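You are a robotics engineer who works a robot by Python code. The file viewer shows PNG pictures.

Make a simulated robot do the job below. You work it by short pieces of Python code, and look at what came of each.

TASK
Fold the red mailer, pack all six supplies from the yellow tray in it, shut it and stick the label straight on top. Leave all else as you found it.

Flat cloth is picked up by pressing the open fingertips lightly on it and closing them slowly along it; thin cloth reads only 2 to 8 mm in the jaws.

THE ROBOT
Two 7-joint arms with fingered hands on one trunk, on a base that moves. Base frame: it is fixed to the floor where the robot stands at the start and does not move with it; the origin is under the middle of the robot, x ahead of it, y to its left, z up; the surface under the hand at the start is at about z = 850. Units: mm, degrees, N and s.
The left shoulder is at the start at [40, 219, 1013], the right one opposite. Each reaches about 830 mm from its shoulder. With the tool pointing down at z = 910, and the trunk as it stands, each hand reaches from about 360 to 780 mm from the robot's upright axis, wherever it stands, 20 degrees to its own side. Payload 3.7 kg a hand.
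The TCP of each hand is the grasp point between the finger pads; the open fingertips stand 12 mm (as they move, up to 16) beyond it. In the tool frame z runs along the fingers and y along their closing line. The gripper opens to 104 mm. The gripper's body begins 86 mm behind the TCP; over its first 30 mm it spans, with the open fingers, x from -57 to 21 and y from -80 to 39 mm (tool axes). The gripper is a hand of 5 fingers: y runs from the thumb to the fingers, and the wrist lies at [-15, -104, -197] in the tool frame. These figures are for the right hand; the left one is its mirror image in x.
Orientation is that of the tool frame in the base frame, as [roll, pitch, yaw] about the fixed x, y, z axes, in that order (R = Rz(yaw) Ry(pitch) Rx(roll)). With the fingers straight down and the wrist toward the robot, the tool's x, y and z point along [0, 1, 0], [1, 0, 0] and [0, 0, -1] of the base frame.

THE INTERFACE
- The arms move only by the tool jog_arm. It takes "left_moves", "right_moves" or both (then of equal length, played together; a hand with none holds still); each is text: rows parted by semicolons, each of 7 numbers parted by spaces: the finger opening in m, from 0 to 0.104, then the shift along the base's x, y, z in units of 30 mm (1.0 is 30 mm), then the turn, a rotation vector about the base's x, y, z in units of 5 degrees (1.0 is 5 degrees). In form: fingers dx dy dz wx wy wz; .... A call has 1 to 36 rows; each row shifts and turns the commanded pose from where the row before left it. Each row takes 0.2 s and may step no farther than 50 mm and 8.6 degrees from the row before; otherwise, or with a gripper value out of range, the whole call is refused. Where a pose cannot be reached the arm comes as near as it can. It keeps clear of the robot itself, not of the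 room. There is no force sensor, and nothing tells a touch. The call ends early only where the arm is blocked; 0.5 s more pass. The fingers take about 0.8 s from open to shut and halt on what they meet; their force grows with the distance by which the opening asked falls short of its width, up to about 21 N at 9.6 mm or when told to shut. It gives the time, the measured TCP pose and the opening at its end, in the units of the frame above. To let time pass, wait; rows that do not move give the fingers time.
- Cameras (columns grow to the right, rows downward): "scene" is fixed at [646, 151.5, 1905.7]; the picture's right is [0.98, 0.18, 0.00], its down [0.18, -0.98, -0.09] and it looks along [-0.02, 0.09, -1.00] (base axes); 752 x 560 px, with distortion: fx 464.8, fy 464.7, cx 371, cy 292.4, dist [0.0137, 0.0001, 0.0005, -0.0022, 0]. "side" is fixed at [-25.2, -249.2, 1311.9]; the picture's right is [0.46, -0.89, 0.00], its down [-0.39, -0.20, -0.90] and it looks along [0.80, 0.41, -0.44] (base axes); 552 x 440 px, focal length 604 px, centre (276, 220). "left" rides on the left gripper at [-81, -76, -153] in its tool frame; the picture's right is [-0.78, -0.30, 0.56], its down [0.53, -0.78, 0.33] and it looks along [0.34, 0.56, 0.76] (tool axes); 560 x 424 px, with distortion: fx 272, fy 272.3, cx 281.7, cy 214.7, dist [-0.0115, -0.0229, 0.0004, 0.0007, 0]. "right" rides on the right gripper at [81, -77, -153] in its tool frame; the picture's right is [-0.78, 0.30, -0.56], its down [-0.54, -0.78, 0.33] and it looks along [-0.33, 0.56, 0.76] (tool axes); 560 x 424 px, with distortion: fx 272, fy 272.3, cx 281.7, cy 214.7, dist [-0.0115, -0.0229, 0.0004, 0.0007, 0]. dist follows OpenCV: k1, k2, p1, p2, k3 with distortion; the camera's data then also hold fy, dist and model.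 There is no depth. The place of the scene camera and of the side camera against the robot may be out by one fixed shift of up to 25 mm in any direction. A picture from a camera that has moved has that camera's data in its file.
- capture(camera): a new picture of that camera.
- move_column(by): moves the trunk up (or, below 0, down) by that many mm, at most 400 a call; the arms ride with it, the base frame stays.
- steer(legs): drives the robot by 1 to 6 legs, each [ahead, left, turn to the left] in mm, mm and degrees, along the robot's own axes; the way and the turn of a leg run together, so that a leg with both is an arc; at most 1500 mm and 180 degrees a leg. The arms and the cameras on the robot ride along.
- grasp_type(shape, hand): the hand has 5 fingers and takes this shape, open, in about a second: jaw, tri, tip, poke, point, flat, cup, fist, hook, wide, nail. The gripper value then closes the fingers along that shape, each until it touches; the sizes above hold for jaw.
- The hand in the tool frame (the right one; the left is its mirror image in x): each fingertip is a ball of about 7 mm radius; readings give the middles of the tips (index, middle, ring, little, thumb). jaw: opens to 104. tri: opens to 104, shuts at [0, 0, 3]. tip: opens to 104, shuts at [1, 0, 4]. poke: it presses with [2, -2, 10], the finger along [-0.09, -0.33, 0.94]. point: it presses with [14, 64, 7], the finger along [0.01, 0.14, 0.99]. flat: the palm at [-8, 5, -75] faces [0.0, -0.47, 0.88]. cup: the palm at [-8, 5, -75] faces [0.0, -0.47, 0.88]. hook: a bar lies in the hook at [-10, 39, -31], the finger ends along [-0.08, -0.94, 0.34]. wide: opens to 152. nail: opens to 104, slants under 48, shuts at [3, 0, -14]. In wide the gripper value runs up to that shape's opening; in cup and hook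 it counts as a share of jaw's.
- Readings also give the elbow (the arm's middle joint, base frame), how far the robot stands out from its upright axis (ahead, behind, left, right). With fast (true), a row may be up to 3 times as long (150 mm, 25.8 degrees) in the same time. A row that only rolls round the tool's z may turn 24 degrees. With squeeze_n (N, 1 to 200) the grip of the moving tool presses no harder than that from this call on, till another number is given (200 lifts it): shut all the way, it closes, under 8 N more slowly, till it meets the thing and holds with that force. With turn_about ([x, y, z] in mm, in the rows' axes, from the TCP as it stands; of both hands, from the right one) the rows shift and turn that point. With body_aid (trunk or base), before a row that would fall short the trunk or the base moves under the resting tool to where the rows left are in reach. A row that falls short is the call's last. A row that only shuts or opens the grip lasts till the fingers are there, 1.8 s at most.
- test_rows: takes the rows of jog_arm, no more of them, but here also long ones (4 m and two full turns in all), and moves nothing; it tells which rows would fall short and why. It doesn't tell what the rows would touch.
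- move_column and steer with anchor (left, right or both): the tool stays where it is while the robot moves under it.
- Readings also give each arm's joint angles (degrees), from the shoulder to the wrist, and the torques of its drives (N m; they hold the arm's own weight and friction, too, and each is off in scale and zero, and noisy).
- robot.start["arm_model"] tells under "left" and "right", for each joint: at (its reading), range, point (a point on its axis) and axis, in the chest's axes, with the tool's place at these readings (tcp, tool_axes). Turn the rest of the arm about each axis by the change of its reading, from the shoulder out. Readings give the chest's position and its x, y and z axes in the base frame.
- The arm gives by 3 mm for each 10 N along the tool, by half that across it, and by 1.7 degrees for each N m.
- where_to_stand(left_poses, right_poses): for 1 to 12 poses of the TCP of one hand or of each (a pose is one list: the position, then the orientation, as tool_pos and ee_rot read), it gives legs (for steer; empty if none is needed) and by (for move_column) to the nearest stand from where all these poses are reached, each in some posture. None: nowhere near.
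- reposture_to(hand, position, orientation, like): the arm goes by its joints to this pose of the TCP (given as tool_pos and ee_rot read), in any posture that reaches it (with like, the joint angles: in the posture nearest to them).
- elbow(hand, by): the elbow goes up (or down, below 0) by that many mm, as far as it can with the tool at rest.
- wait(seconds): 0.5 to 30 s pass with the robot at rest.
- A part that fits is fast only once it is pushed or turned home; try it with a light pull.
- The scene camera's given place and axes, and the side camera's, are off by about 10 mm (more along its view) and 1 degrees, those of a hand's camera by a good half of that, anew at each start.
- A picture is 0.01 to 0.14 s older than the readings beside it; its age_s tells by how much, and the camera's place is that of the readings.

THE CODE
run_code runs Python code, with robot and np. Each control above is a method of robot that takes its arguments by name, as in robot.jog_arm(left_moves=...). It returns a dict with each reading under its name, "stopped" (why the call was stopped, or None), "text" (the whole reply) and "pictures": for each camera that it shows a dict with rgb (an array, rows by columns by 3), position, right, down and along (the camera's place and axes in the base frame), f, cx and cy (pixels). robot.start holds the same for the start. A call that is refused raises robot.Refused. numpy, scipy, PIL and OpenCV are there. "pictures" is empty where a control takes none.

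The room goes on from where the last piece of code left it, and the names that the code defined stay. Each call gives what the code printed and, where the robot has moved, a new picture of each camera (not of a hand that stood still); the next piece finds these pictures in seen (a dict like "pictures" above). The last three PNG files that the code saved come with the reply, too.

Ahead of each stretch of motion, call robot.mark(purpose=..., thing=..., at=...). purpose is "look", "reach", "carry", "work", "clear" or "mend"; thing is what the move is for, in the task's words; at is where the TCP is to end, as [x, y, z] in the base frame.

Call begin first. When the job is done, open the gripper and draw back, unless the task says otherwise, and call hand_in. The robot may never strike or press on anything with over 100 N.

Request:
begin()

```text
The code runs in /workdir/runs/start0.
clock: 0.0
left_tool_pos: [520.0, 309.5, 976.0]
left_ee_rot: [-179.9, 0.1, 90.0]
left_grip_width: 103.6
left_shape: jaw
left_fingertips: [[-5.6, 58.0, 3.0], [10.3, 58.3, 3.9], [27.6, 59.1, -0.1], [42.8, 56.9, -20.3], [-0.3, -58.5, 2.3]]
left_joint angles: [68.7, 43.0, -22.9, 100.6, 52.6, -111.6, 25.9]
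left_joint torques: [12.98, 3.3, 4.13, 1.83, -0.31, 0.76, 0.13]
left_elbow: [266.2, 431.9, 943.3]
right_tool_pos: [472.9, -137.4, 1016.0]
right_ee_rot: [-179.9, 0.0, 89.9]
right_grip_width: 103.6
right_shape: jaw
right_fingertips: [[5.7, 57.7, 3.0], [-10.9, 58.9, 3.9], [-27.8, 58.9, -0.2], [-43.0, 56.7, -18.8], [-0.4, -59.7, 2.6]]
right_joint angles: [97.8, 36.2, -59.0, 108.5, -109.1, 108.4, -117.2]
right_joint torques: [9.61, 0.11, 3.48, -1.77, -0.89, -0.22, 0.16]
right_elbow: [301.0, -392.3, 1057.7]
trunk travel left (down, up): [-250.0, 221.0]
robot x, y, heading: [1.8, 0.8, -0.0]
stands out: [596.0, 419.0, 508.0, 466.0]
chest position: [1.6, 0.5, 1013.0]
chest axes: [[1.0, 0.0, -0.0018], [0.0, 1.0, -0.0006], [0.0018, 0.0006, 1.0]]
at 0 s; pictures: scene, right, left, side
```

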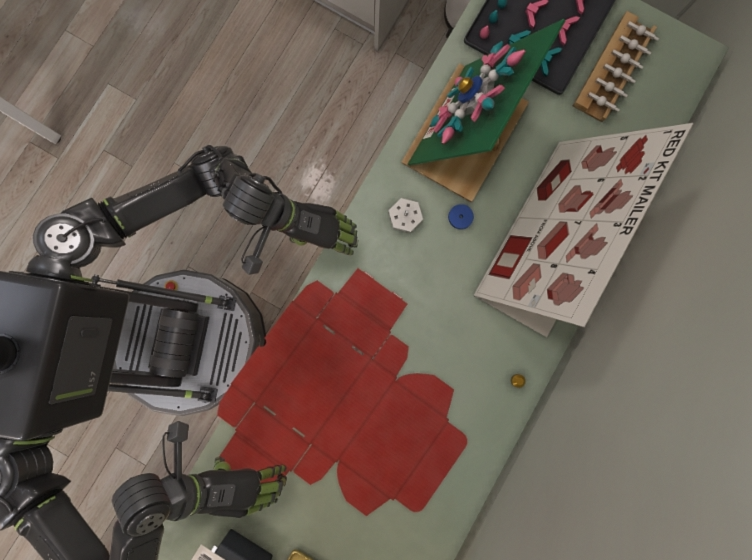

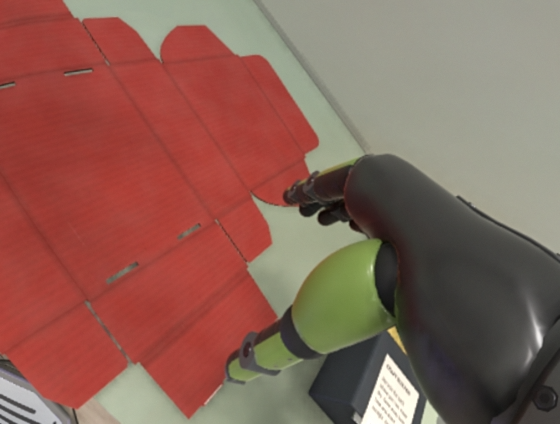

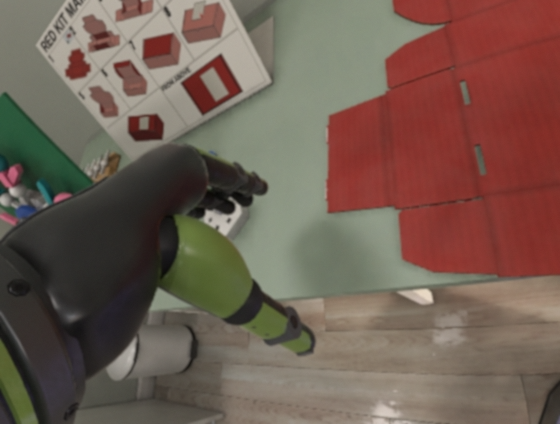

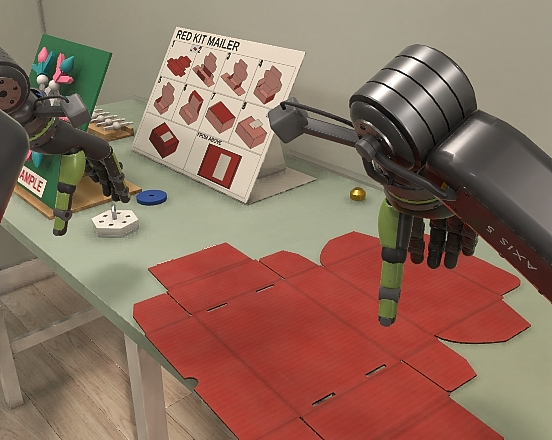

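```python
import os, cv2, json
from PIL import Image
print(os.getcwd())
print(robot.start.keys())
P0=robot.start['pictures']
for k,v in P0.items():
    print(k,{kk:(vv if kk!='rgb' else vv.shape) for kk,vv in v.items()})
    Image.fromarray(v['rgb']).save(f'start_{k}.png')
print(robot.start['arm_model'])
print(robot.start['text'])
def crop(img,box,s,name):
    x0,y0,x1,y1=box
    c=img[y0:y1,x0:x1]
    c=cv2.resize(c,None,fx=s,fy=s,interpolation=cv2.INTER_CUBIC)
    Image.fromarray(c).save(name)
crop(P0['side']['rgb'],(125,20,320,210),6,'a.png')
crop(P0['scene']['rgb'],(460,110,700,340),5,'b.png')
crop(P0['scene']['rgb'],(160,250,480,560),4,'c.png')
```

```text
/workdir/runs/start0
dict_keys(['stopped', 'text', 'clock', 'left_tool_pos', 'left_ee_rot', 'left_grip_width', 'left_shape', 'left_fingertips', 'left_joint angles', 'left_joint torques', 'left_elbow', 'right_tool_pos', 'right_ee_rot', 'right_grip_width', 'right_shape', 'right_fingertips', 'right_joint angles', 'right_joint torques', 'right_elbow', 'trunk travel left (down, up)', 'robot x, y, heading', 'stands out', 'chest position', 'chest axes', 'pictures', 'arm_model'])
scene {'position': array([ 646. ,  151.5, 1905.7]), 'right': array([0.9832, 0.1825, 0.    ]), 'down': array([ 0.1818, -0.9794, -0.088 ]), 'along': array([-0.0161,  0.0865, -0.9961]), 'f': 464.8, 'cx': 371.0, 'cy': 292.4, 'fy': 464.7, 'dist': array([ 0.0137,  0.0001,  0.0005, -0.0022,  0.    ]), 'model': 'radial', 'age_s': 0.015, 'rgb': (560, 752, 3)}
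right {'position': array([ 396.7,  -55.1, 1169. ]), 'right': array([ 0.2977, -0.7753,  0.5571]), 'down': array([-0.7763, -0.5363, -0.3312]), 'along': array([ 0.5555, -0.3338, -0.7615]), 'f': 272.0, 'cx': 281.7, 'cy': 214.7, 'fy': 272.3, 'dist': array([-0.0115, -0.0229,  0.0004,  0.0007,  0.    ]), 'model': 'radial', 'age_s': 0.037, 'rgb': (424, 560, 3)}
left {'position': array([ 444.9,  228.1, 1129.3]), 'right': array([-0.2969, -0.7772, -0.5548]), 'down': array([-0.7779,  0.5339, -0.3316]), 'along': array([ 0.554 ,  0.3332, -0.763 ]), 'f': 272.0, 'cx': 281.7, 'cy': 214.7, 'fy': 272.3, 'dist': array([-0.0115, -0.0229,  0.0004,  0.0007,  0.    ]), 'model': 'radial', 'age_s': 0.045, 'rgb': (424, 560, 3)}
side {'position': array([ -25.2, -249.2, 1311.9]), 'right': array([ 0.459 , -0.8884,  0.    ]), 'down': array([-0.3899, -0.2014, -0.8986]), 'along': array([ 0.7983,  0.4125, -0.4388]), 'f': 604.4, 'cx': 276.0, 'cy': 220.0, 'age_s': 0.025, 'rgb': (440, 552, 3)}
{'left': {'at': [68.69, 42.98, -22.88, 100.59, 52.61, -111.63, 25.87], 'range': [[-66.0, 170.0], [-23.0, 147.0], [-147.0, 147.0], [2.0, 144.0], [-164.0, 164.0], [-115.0, 115.0], [-172.0, 172.0]], 'point': [[38.2, 150.0, 0.7], [38.2, 218.6, 0.8], [103.1, 283.5, -24.4], [266.1, 429.2, -67.8], [323.4, 403.5, 4.7], [412.0, 322.8, 163.6], [445.2, 322.9, 119.8]], 'axis': [[0.0, -1.0, -0.0006], [0.3617, -0.0005, 0.9323], [-0.682, -0.6819, 0.2642], [0.445, -0.6737, -0.59], [-0.4451, 0.4053, -0.7985], [-0.3473, -0.9, -0.2633], [-0.6033, -0.0006, 0.7976]], 'slides': [False, False, False, False, False, False, False], 'tcp': [516.8, 308.0, -33.4], 'tool_axes': [[-0.0008, 1.0, 0.0001], [1.0, 0.0008, 0.0018], [0.0018, 0.0001, -1.0]]}, 'right': {'at': [97.8, 36.16, -59.03, 108.47, -109.08, 108.45, -117.23], 'range': [[-66.0, 170.0],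 [-23.0, 147.0], [-147.0, 147.0], [2.0, 144.0], [-164.0, 164.0], [-115.0, 115.0], [-172.0, 172.0]], 'point': [[38.2, -151.2, 0.6], [38.2, -219.7, 0.5], [114.3, -275.9, 11.1], [300.5, -393.1, 47.2], [332.9, -320.9, 101.2], [363.7, -153.0, 203.7], [396.9, -153.0, 159.9]], 'axis': [[0.0, -1.0, -0.0006], [0.1375, 0.0006, -0.9905], [0.7997, -0.5902, 0.1106], [-0.4186, -0.4159, 0.8073], [0.1549, 0.8432, 0.5147], [-0.7088, 0.4578, -0.5366], [0.6038, 0.0004, -0.7972]], 'slides': [False, False, False, False, False, False, False], 'tcp': [468.7, -137.9, 6.7], 'tool_axes': [[0.0, 1.0, 0.0005], [1.0, 0.0, 0.0025], [0.0025, 0.0005, -1.0]]}}
clock: 0.0
left_tool_pos: [520.0, 309.5, 976.0]
left_ee_rot: [-179.9, 0.1, 90.0]
left_grip_width: 103.6
left_shape: jaw
left_fingertips: [[-5.6, 58.0, 3.0], [10.3, 58.3, 3.9], [27.6, 59.1, -0.1], [42.8, 56.9, -20.3], [-0.3, -58.5, 2.3]]
left_joint angles: [68.7, 43.0, -22.9, 100.6, 52.6, -111.6, 25.9]
left_joint torques: [12.98, 3.3, 4.13, 1.83, -0.31, 0.76, 0.13]
left_elbow: [266.2, 431.9, 943.3]
right_tool_pos: [472.9, -137.4, 1016.0]
right_ee_rot: [-179.9, 0.0, 89.9]
right_grip_width: 103.6
right_shape: jaw
right_fingertips: [[5.7, 57.7, 3.0], [-10.9, 58.9, 3.9], [-27.8, 58.9, -0.2], [-43.0, 56.7, -18.8], [-0.4, -59.7, 2.6]]
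right_joint angles: [97.8, 36.2, -59.0, 108.5, -109.1, 108.4, -117.2]
right_joint torques: [9.61, 0.11, 3.48, -1.77, -0.89, -0.22, 0.16]
right_elbow: [301.0, -392.3, 1057.7]
trunk travel left (down, up): [-250.0, 221.0]
robot x, y, heading: [1.8, 0.8, -0.0]
stands out: [596.0, 419.0, 508.0, 466.0]
chest position: [1.6, 0.5, 1013.0]
chest axes: [[1.0, 0.0, -0.0018], [0.0, 1.0, -0.0006], [0.0018, 0.0006, 1.0]]
at 0 s; pictures: a.png, b.png, c.png
```

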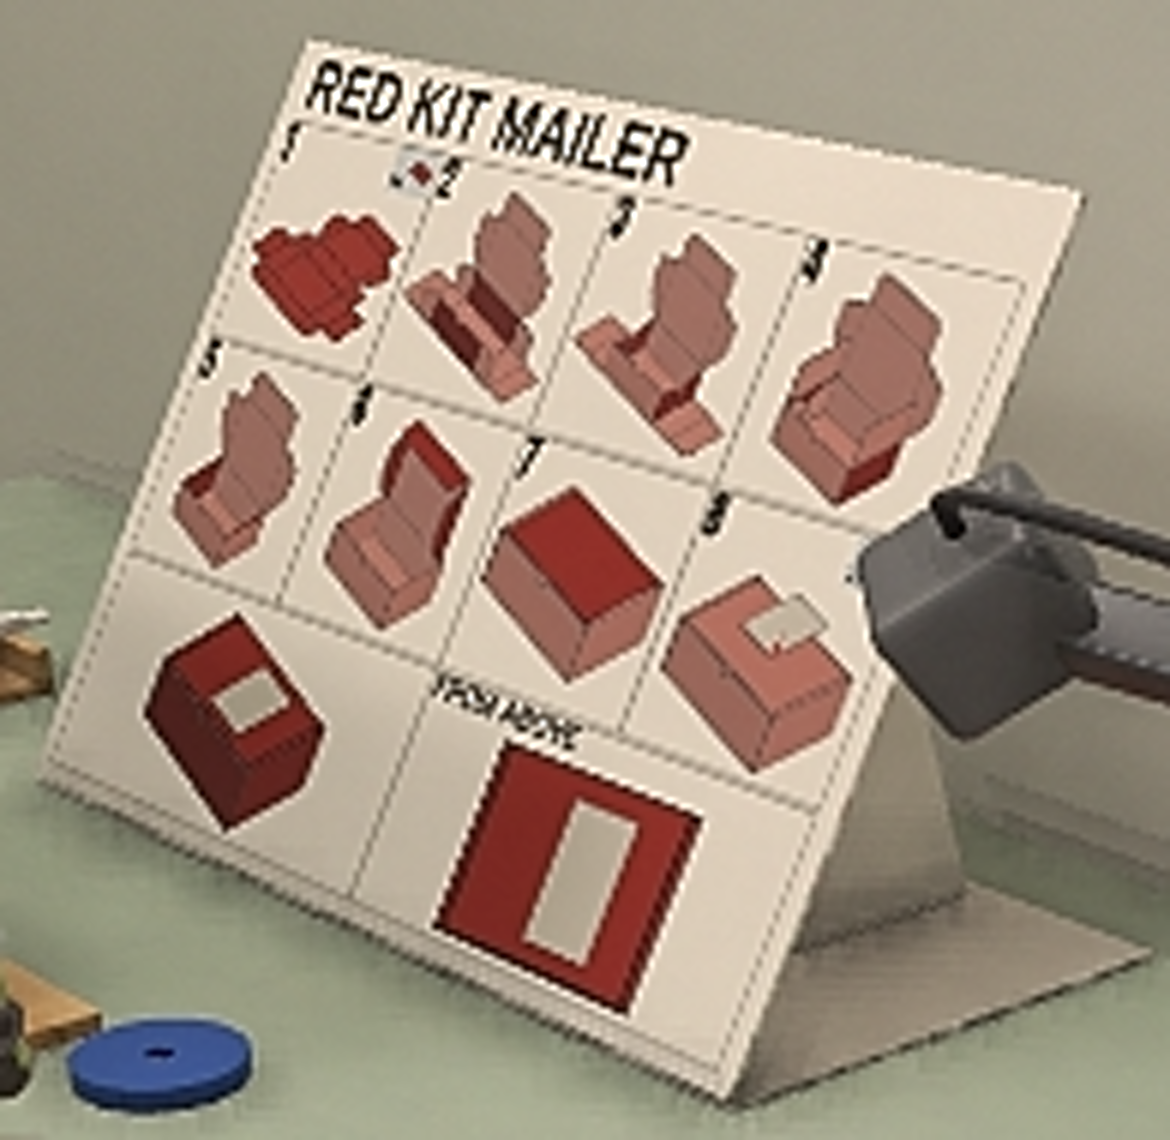

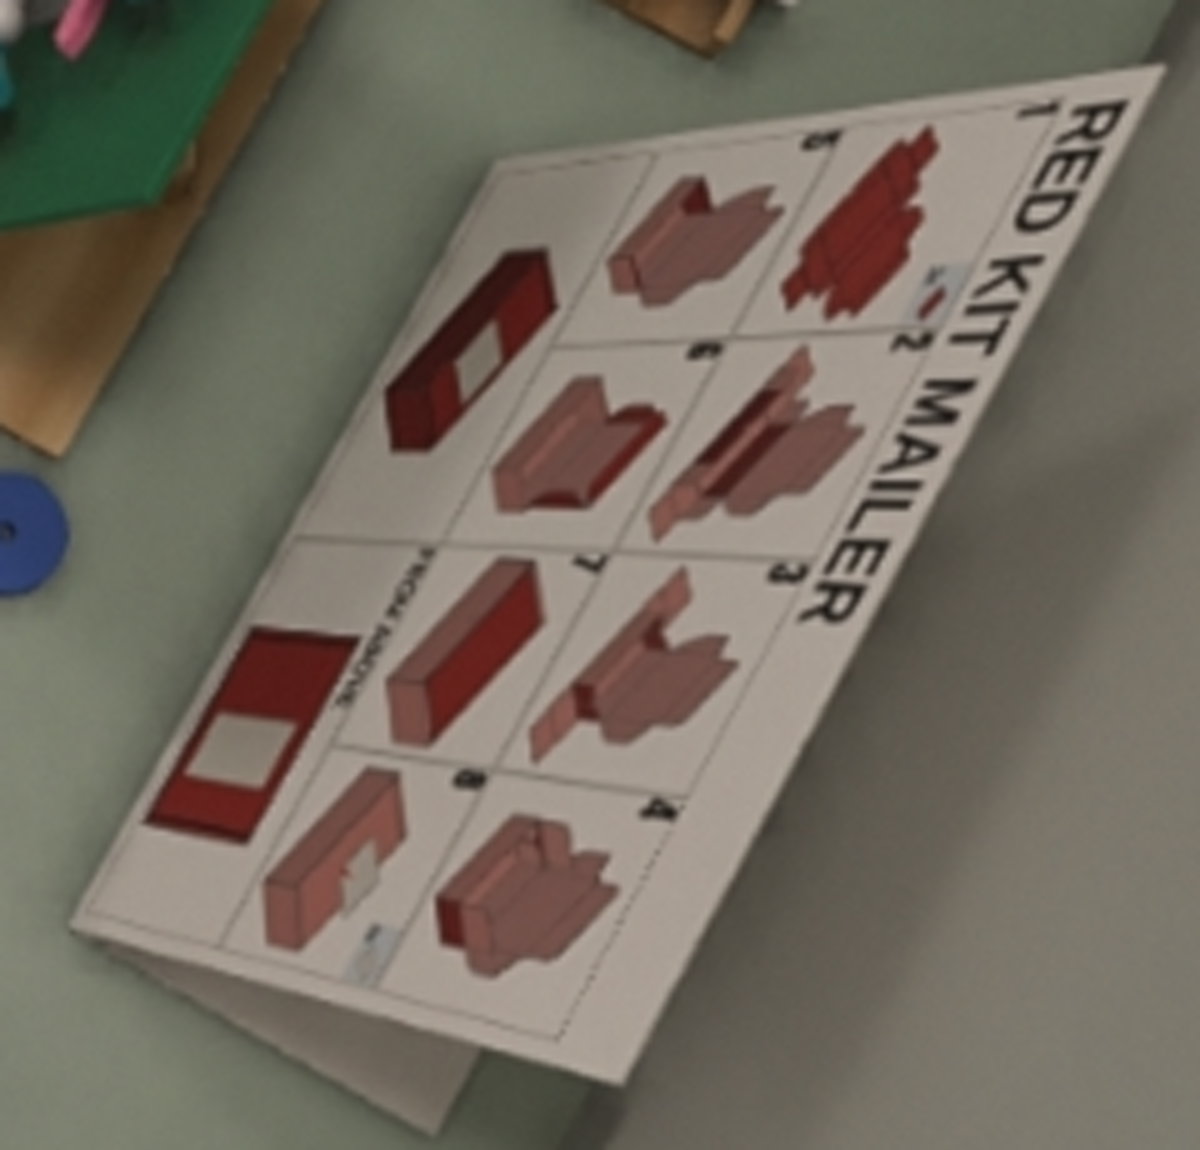

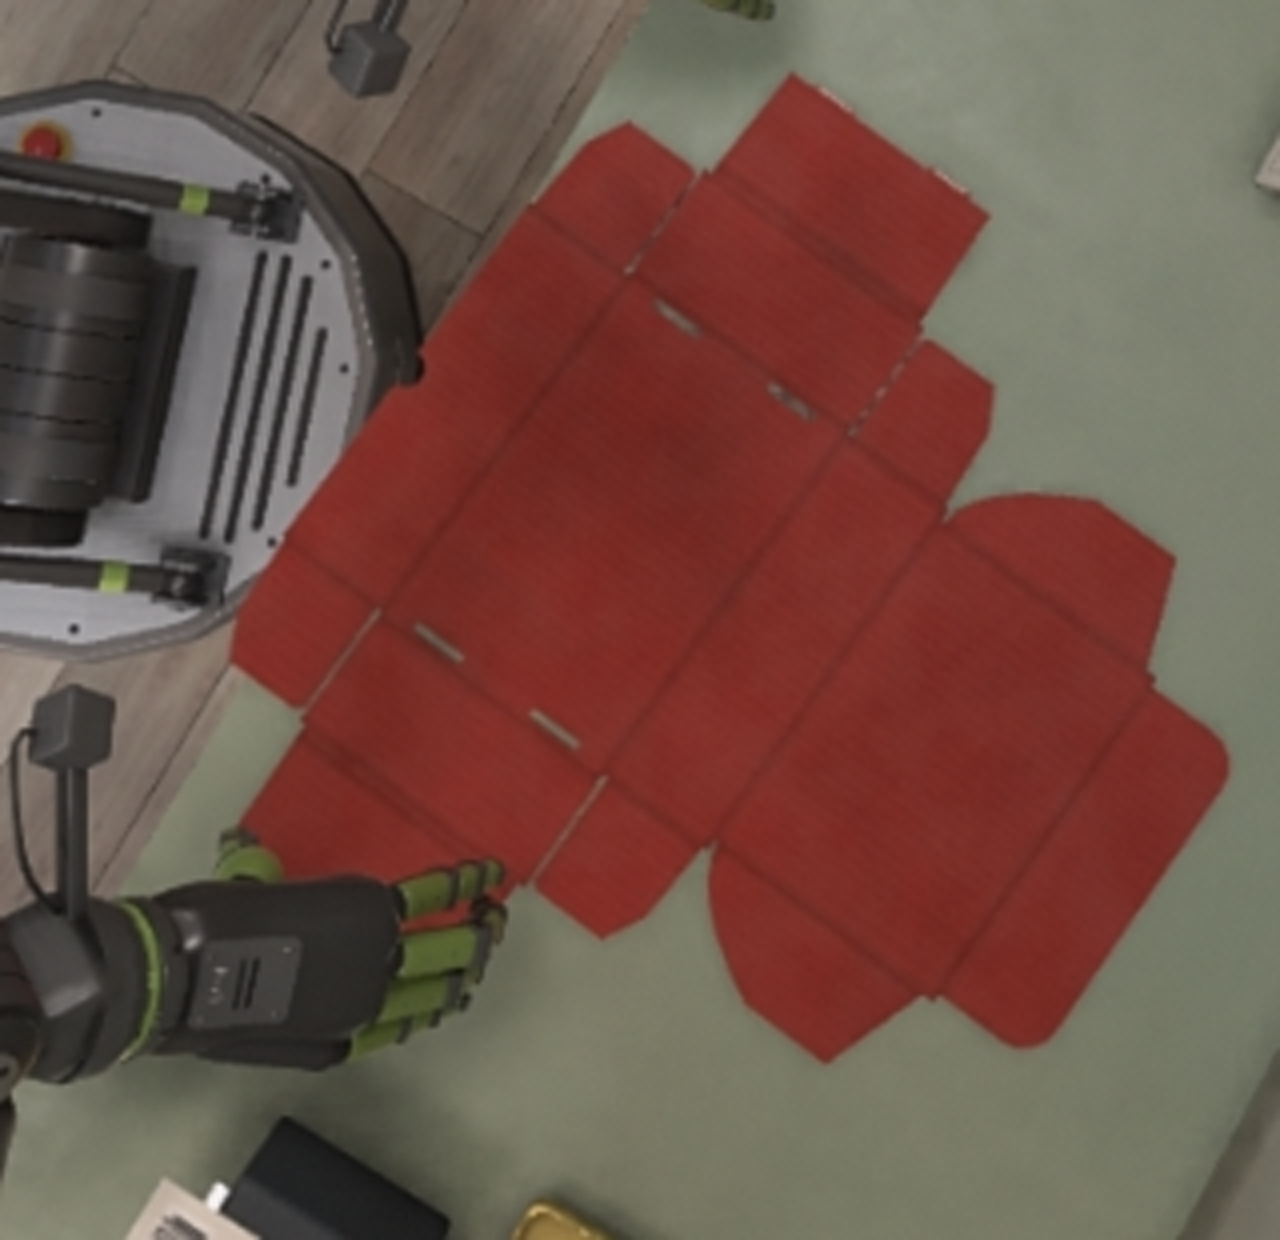

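```python
from scipy.spatial.transform import Rotation as Rot
from scipy.optimize import least_squares
import copy, time
def Kd(c):
    K=np.array([[c['f'],0,c['cx']],[0,c.get('fy',c['f']),c['cy']],[0,0,1.]])
    d=np.array(c.get('dist',np.zeros(5)),float)
    return K,d
def Rc(c):
    M=np.array([c['right'],c['down'],c['along']],float)
    U,_,Vt=np.linalg.svd(M); return U@Vt
def proj(c,P):
    P=np.asarray(P,float); sh=P.shape[:-1]
    Q=(P.reshape(-1,3)-c['position'])@Rc(c).T
    K,d=Kd(c)
    z=np.where(Q[:,2]>1,Q[:,2],np.nan)
    x=Q[:,0]/z;y=Q[:,1]/z;r2=x*x+y*y
    r2=np.where(r2<3.0,r2,np.nan)
    rad=1+d[0]*r2+d[1]*r2*r2+d[4]*r2**3
    xd=x*rad+2*d[2]*x*y+d[3]*(r2+2*x*x); yd=y*rad+d[2]*(r2+2*y*y)+2*d[3]*x*y
    return np.stack([K[0,0]*xd+K[0,2],K[1,1]*yd+K[1,2]],-1).reshape(sh+(2,))
def ray(c,uv):
    K,d=Kd(c)
    uv=np.asarray(uv,float).reshape(-1,1,2)
    n=cv2.undistortPointsIter(uv,K,d,None,None,(cv2.TERM_CRITERIA_COUNT|cv2.TERM_CRITERIA_EPS,50,1e-9)).reshape(-1,2)
    D=np.c_[n,np.ones(len(n))]@Rc(c)
    return D/np.linalg.norm(D,axis=1,keepdims=True)
def back(c,uv,z):
    D=ray(c,uv); t=(z-c['position'][2])/D[:,2]
    return c['position']+D*t[:,None]
def rect(c,org,ex,ey,xr,yr,s=2):
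    # image: columns along ex, rows along -ey
    xs=np.arange(xr[0],xr[1],1/s); ys=np.arange(yr[1],yr[0],-1/s)
    X,Y=np.meshgrid(xs,ys)
    P=np.asarray(org,float)+X[...,None]*np.asarray(ex)+Y[...,None]*np.asarray(ey)
    uv=np.nan_to_num(proj(c,P),nan=-100).astype(np.float32)
    return cv2.remap(c['rgb'],uv[...,0],uv[...,1],cv2.INTER_CUBIC)
def grid(im,xr,yr,s,step=50):
    im=im.copy()
    for x in np.arange(np.ceil(xr[0]/step)*step,xr[1],step):
        u=int((x-xr[0])*s); cv2.line(im,(u,0),(u,8),(255,255,0),1); cv2.putText(im,str(int(x)),(u+2,20),0,0.4,(255,255,0),1)
        for y in np.arange(np.ceil(yr[0]/step)*step,yr[1],step):
            v=int((yr[1]-y)*s); cv2.circle(im,(u,v),1,(255,255,0),-1)
    for y in np.arange(np.ceil(yr[0]/step)*step,yr[1],step):
        v=int((yr[1]-y)*s); cv2.line(im,(0,v),(8,v),(255,255,0),1); cv2.putText(im,str(int(y)),(10,v+4),0,0.4,(255,255,0),1)
    return im
def save(im,n): Image.fromarray(im).save(n)
xr=(250,950);yr=(-450,350)
ims=[grid(rect(P0[k],[0,0,850],[1,0,0],[0,1,0],xr,yr,1.2),xr,yr,1.2) for k in ['scene','side','left','right']]
save(np.hstack(ims[:2]),'a.png');save(np.hstack(ims[2:]),'b.png')
```

```text
at 0 s; pictures: a.png, b.png
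```

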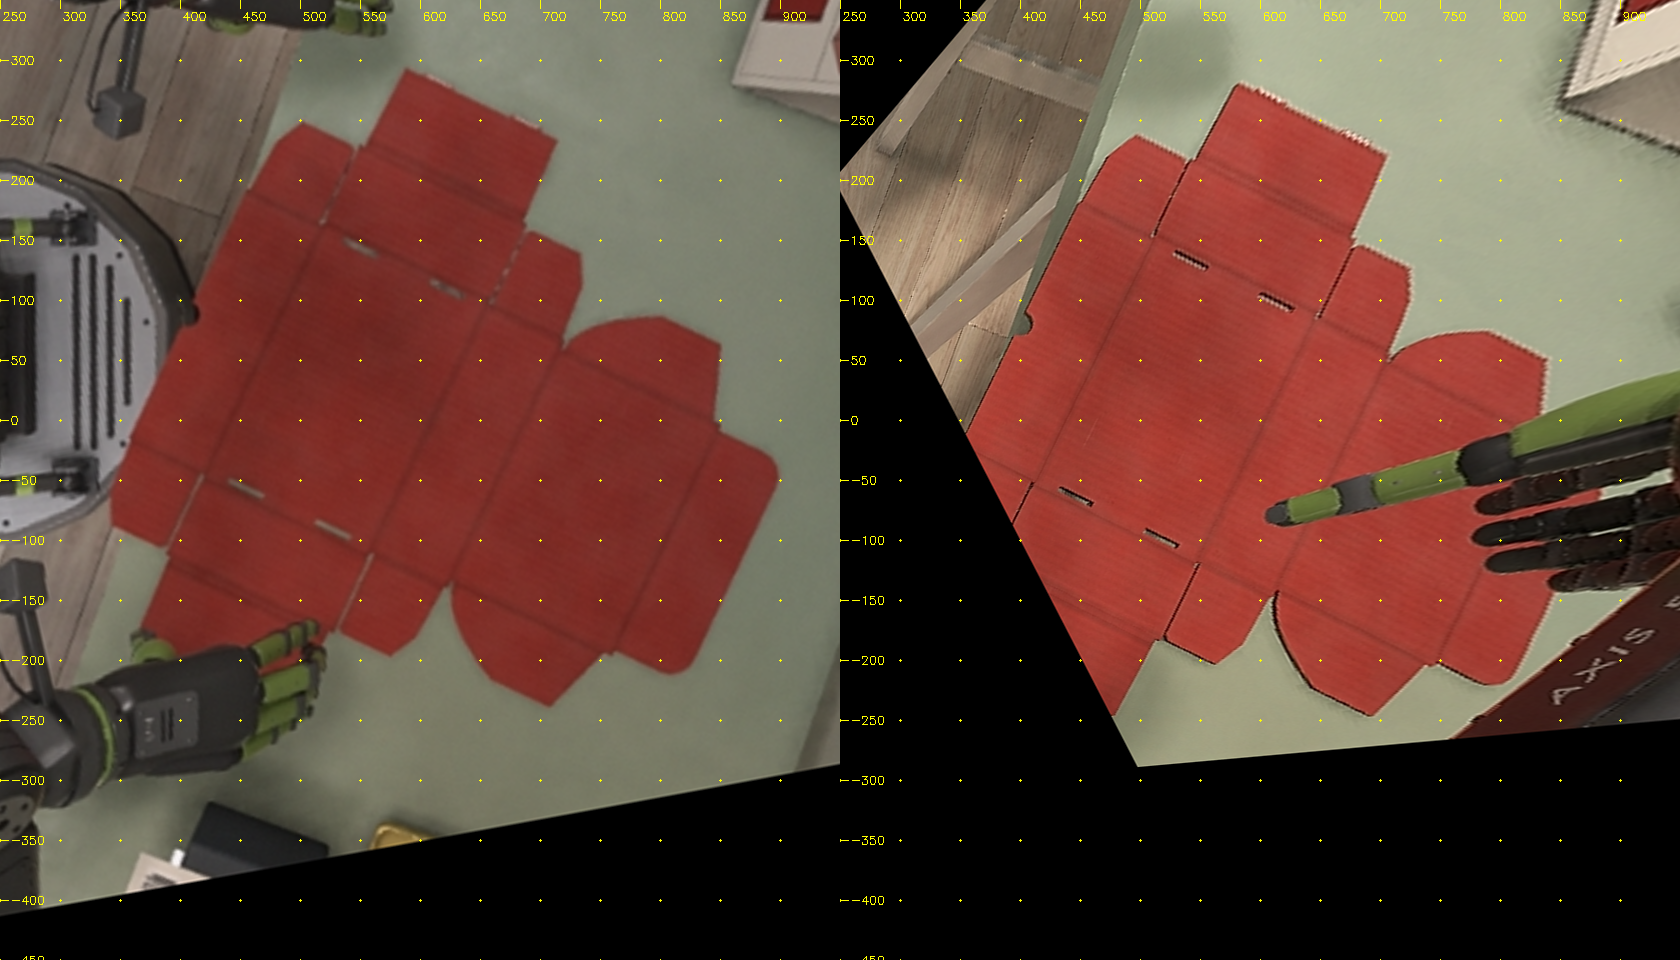

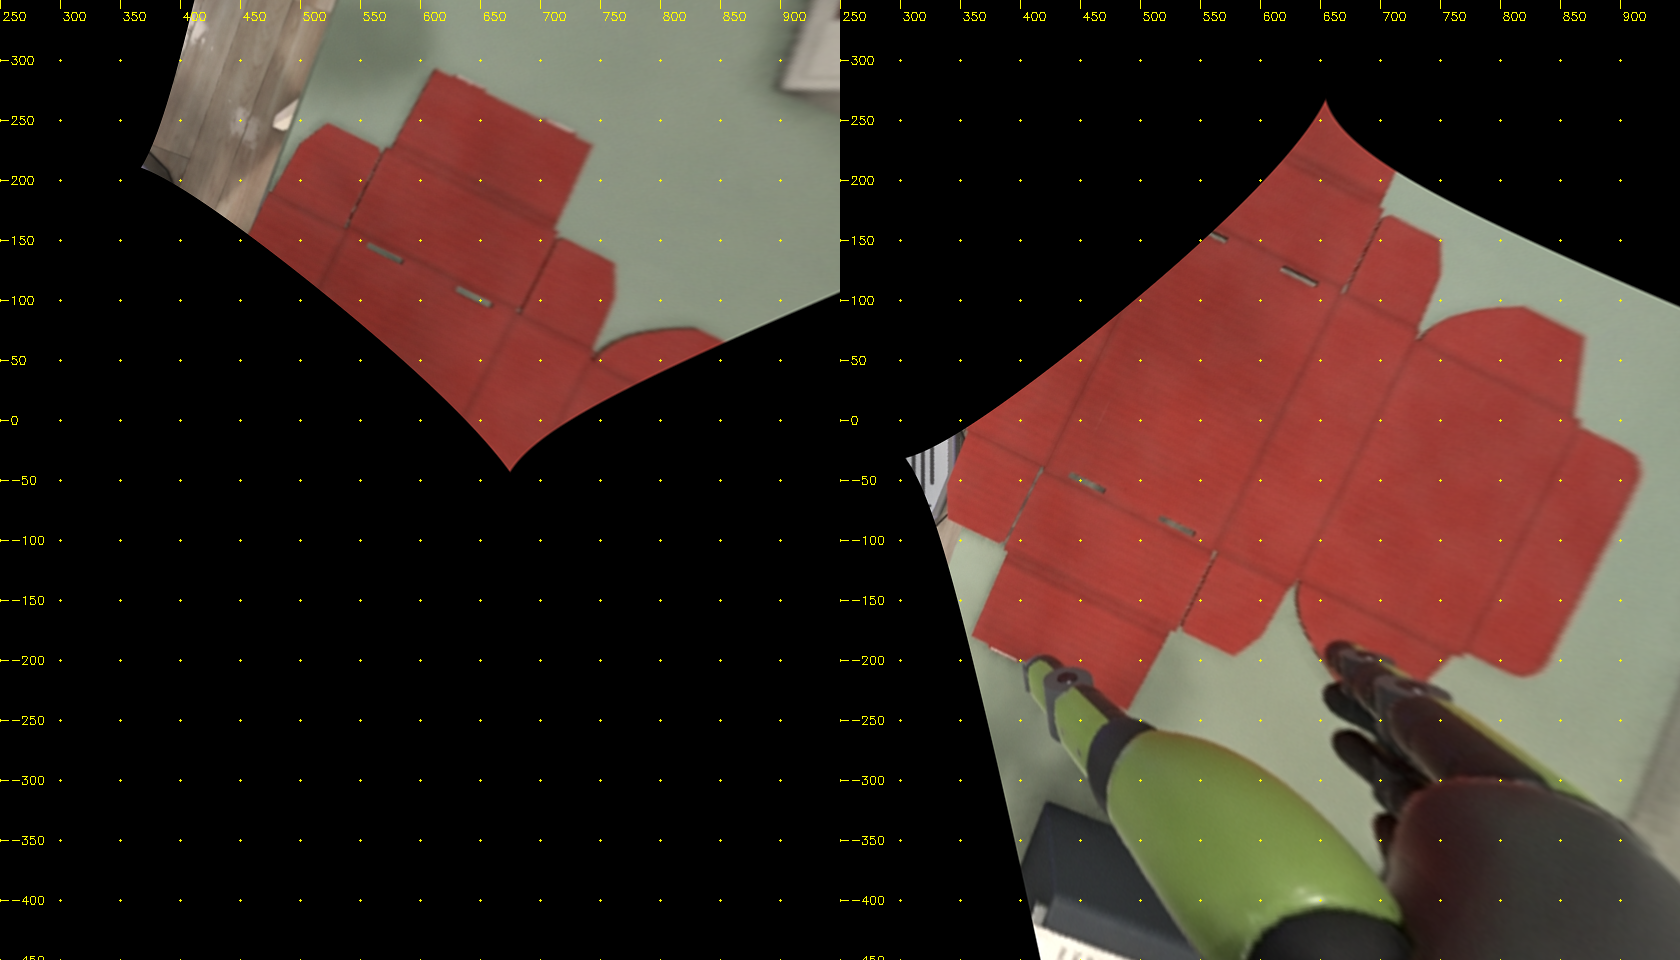

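```python
th=np.radians(-25.7)
eu=np.array([np.cos(th),np.sin(th),0]); ev=np.array([-np.sin(th),np.cos(th),0])
xr=(-170,400);yr=(-280,280)
org0={'scene':[540,22,862],'side':[520,8,862],'left':[550,22,862],'right':[540,22,862]}
R0={k:rect(P0[k],org0[k],eu,ev,xr,yr,2.2) for k in org0}
def enh(im):
    g=im.astype(np.float32)
    b=cv2.GaussianBlur(g,(0,0),12)
    return np.clip(b+(g-b)*2.5,0,255).astype(np.uint8)
save(grid(enh(R0['scene']),xr,yr,2.2),'a.png');save(grid(enh(R0['side']),xr,yr,2.2),'b.png');save(grid(enh(R0['right']),xr,yr,2.2),'c.png')
```

```text
at 0 s; pictures: a.png, b.png, c.png
```

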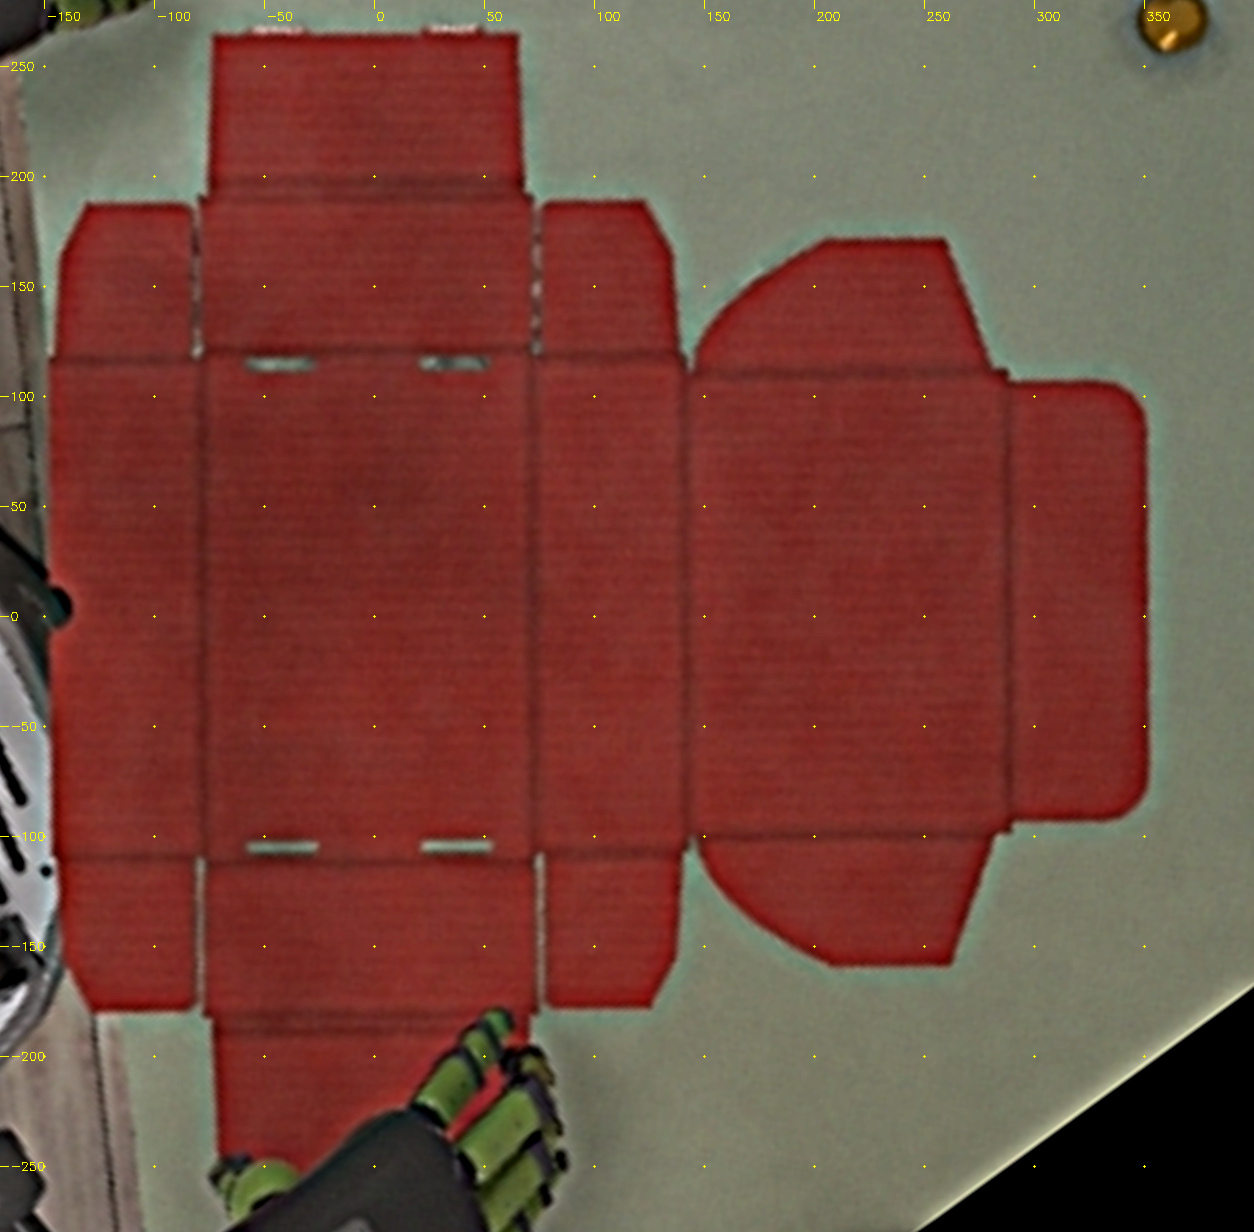

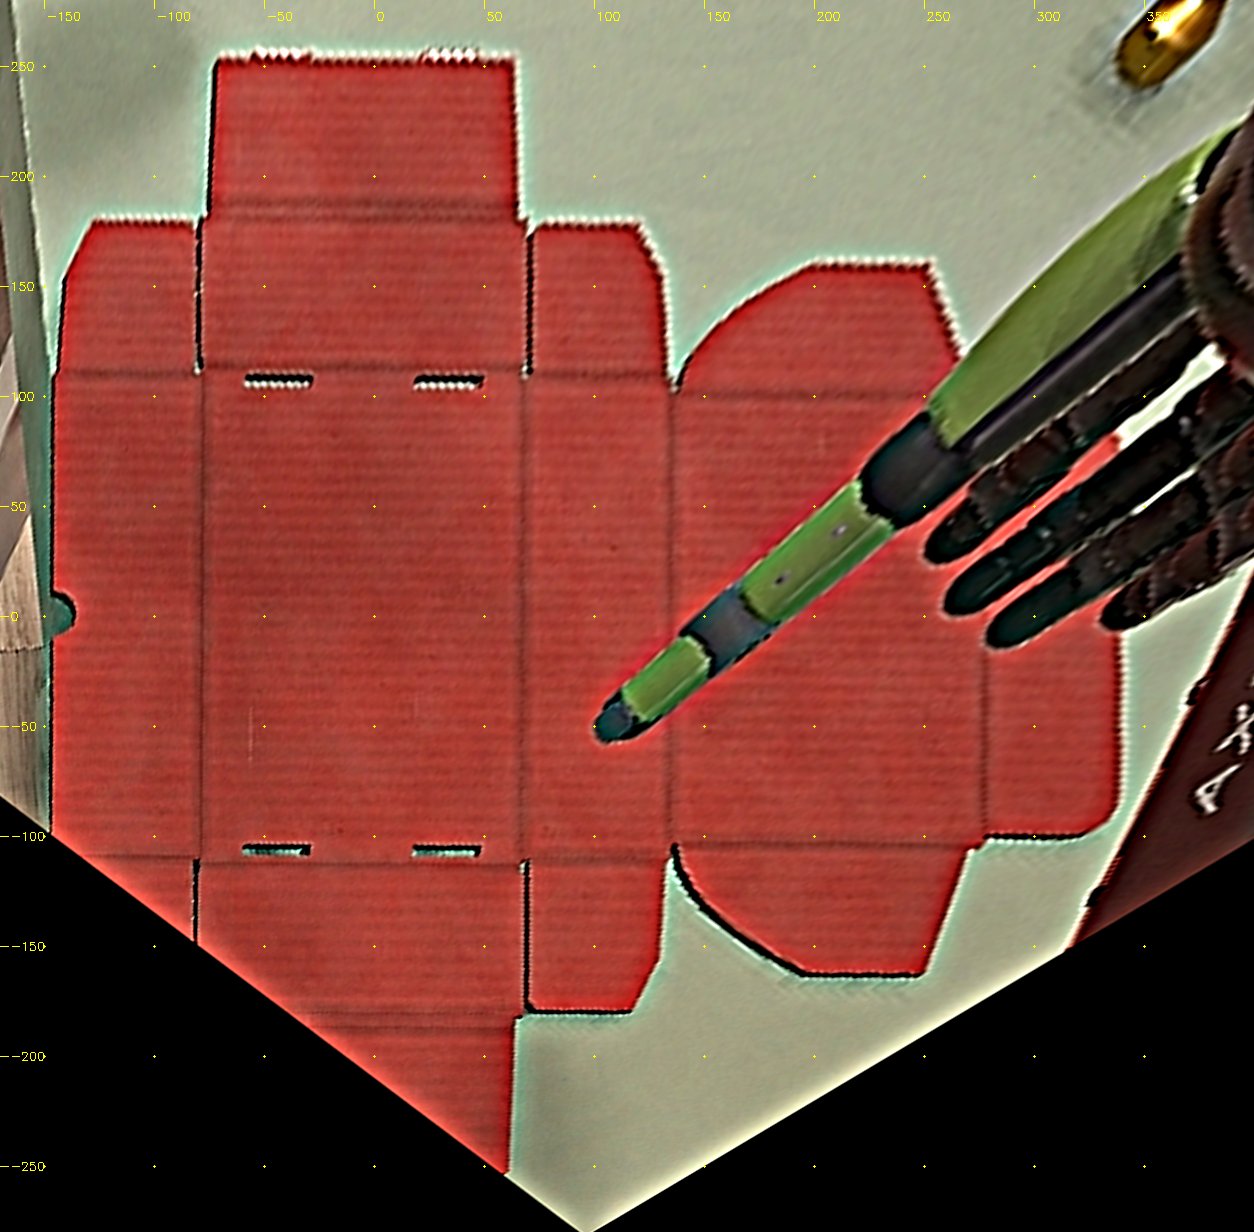

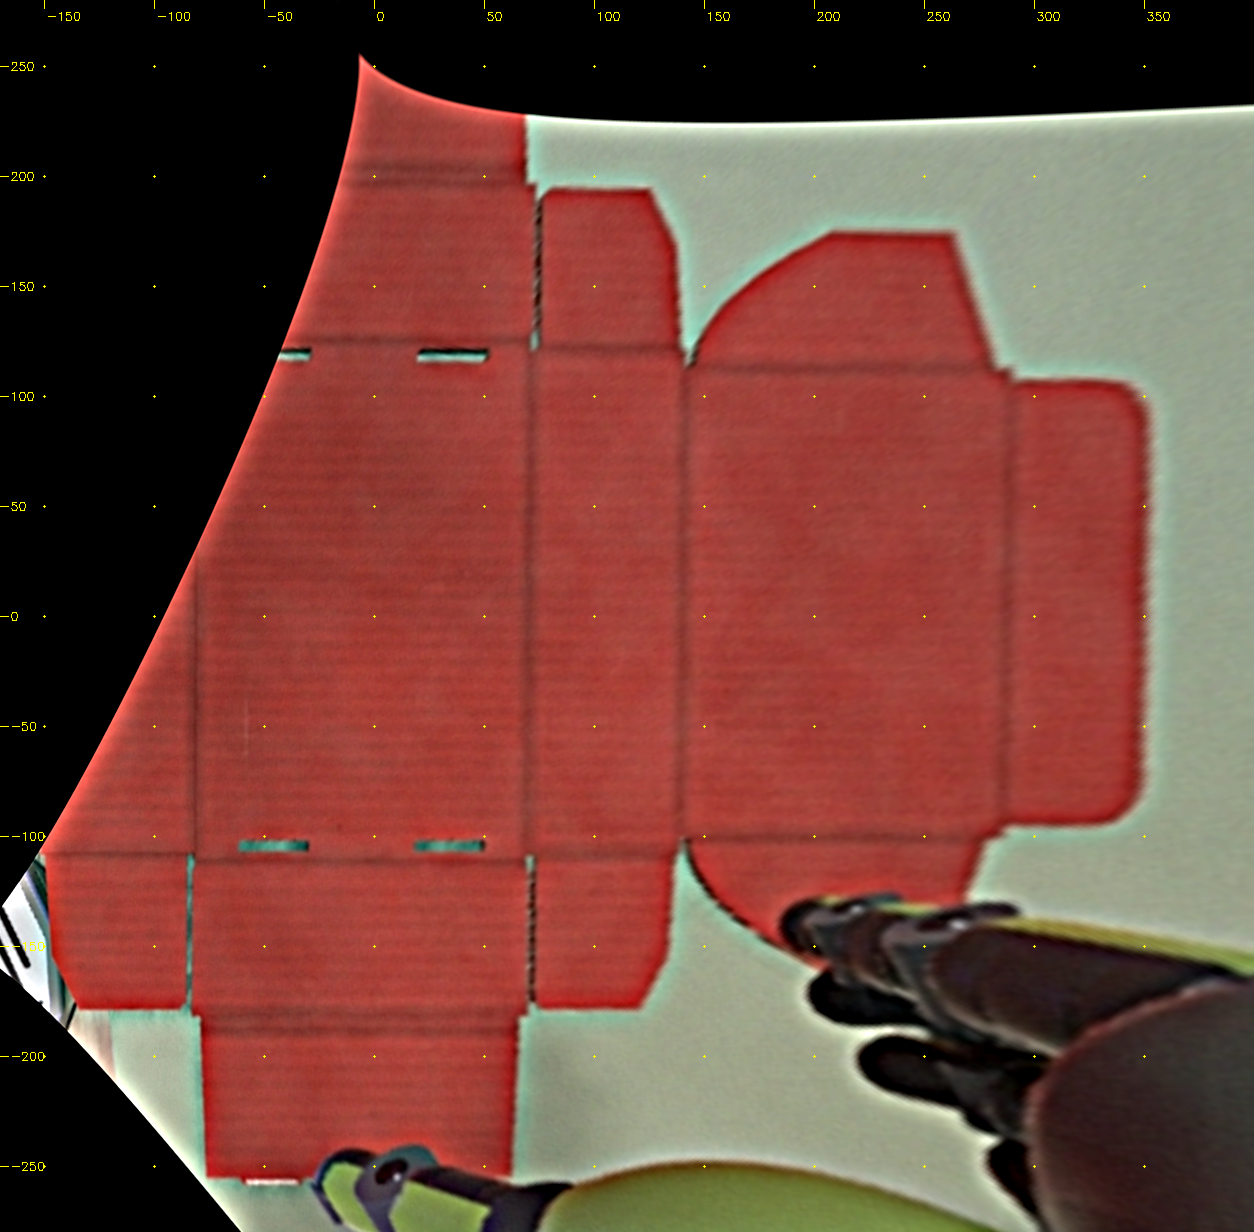

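```python
save(grid(enh(R0['left']),xr,yr,2.2)[:800,:1000],'a.png')
def Rt(e): return Rot.from_euler('xyz',e,degrees=True).as_matrix()
def tips(r,h):
    return np.array(r[h+'_tool_pos'])+np.array(r[h+'_fingertips'])@Rt(r[h+'_ee_rot']).T
def zoom(c,box,s,pts=None,lines=None,tick=20,e=False):
    x0,y0,x1,y1=box
    im=c['rgb'][y0:y1,x0:x1]
    im=cv2.resize(im,None,fx=s,fy=s,interpolation=cv2.INTER_CUBIC)
    if e: im=(255*(im/255.)**0.6).astype(np.uint8)
    im=np.ascontiguousarray(im)
    f=lambda p:(int(round((p[0]-x0+.5)*s-.5)),int(round((p[1]-y0+.5)*s-.5)))
    if tick:
        for x in range((x0//tick+1)*tick,x1,tick):
            u=f((x,0))[0]; cv2.line(im,(u,0),(u,6),(255,255,0),1); cv2.putText(im,str(x),(u-10,18),0,0.35,(255,255,0),1)
        for y in range((y0//tick+1)*tick,y1,tick):
            v=f((0,y))[1]; cv2.line(im,(0,v),(6,v),(255,255,0),1); cv2.putText(im,str(y),(8,v+4),0,0.35,(255,255,0),1)
    if pts is not None:
        for p in proj(c,pts):
            if np.isfinite(p).all(): cv2.drawMarker(im,f(p),(0,255,255),cv2.MARKER_CROSS,8,1)
    if lines is not None:
        for L in lines:
            L=np.asarray(L,float)
            Q=np.concatenate([np.linspace(L[i],L[i+1],8) for i in range(len(L)-1)])
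            q=proj(c,Q)
            for i in range(len(q)-1):
                if np.isfinite(q[i:i+2]).all(): cv2.line(im,f(q[i]),f(q[i+1]),(0,255,255),1,cv2.LINE_AA)
    return im
def tile(ims,cols=2):
    H=max(i.shape[0] for i in ims);W=max(i.shape[1] for i in ims)
    rows=(len(ims)+cols-1)//cols
    o=np.zeros((H*rows,W*cols,3),np.uint8)
    for n,i in enumerate(ims): o[(n//cols)*H:(n//cols)*H+i.shape[0],(n%cols)*W:(n%cols)*W+i.shape[1]]=i
    return o
S=robot.start
T=np.vstack([tips(S,'left'),tips(S,'right')])
save(tile([zoom(P0['side'],(370,230,480,340),6,T,tick=10,e=True),zoom(P0['side'],(40,140,150,250),6,T,tick=10,e=True),zoom(P0['scene'],(200,430,310,540),6,T,tick=10,e=True),zoom(P0['scene'],(270,180,380,290),6,T,tick=10,e=True)]),'b.png')
save(tile([zoom(P0['right'],(200,150,370,400),4,T,tick=10,e=True),zoom(P0['left'],(170,130,340,380),4,T,tick=10,e=True)]),'c.png')
```

```text
at 0 s; pictures: a.png, b.png, c.png
```

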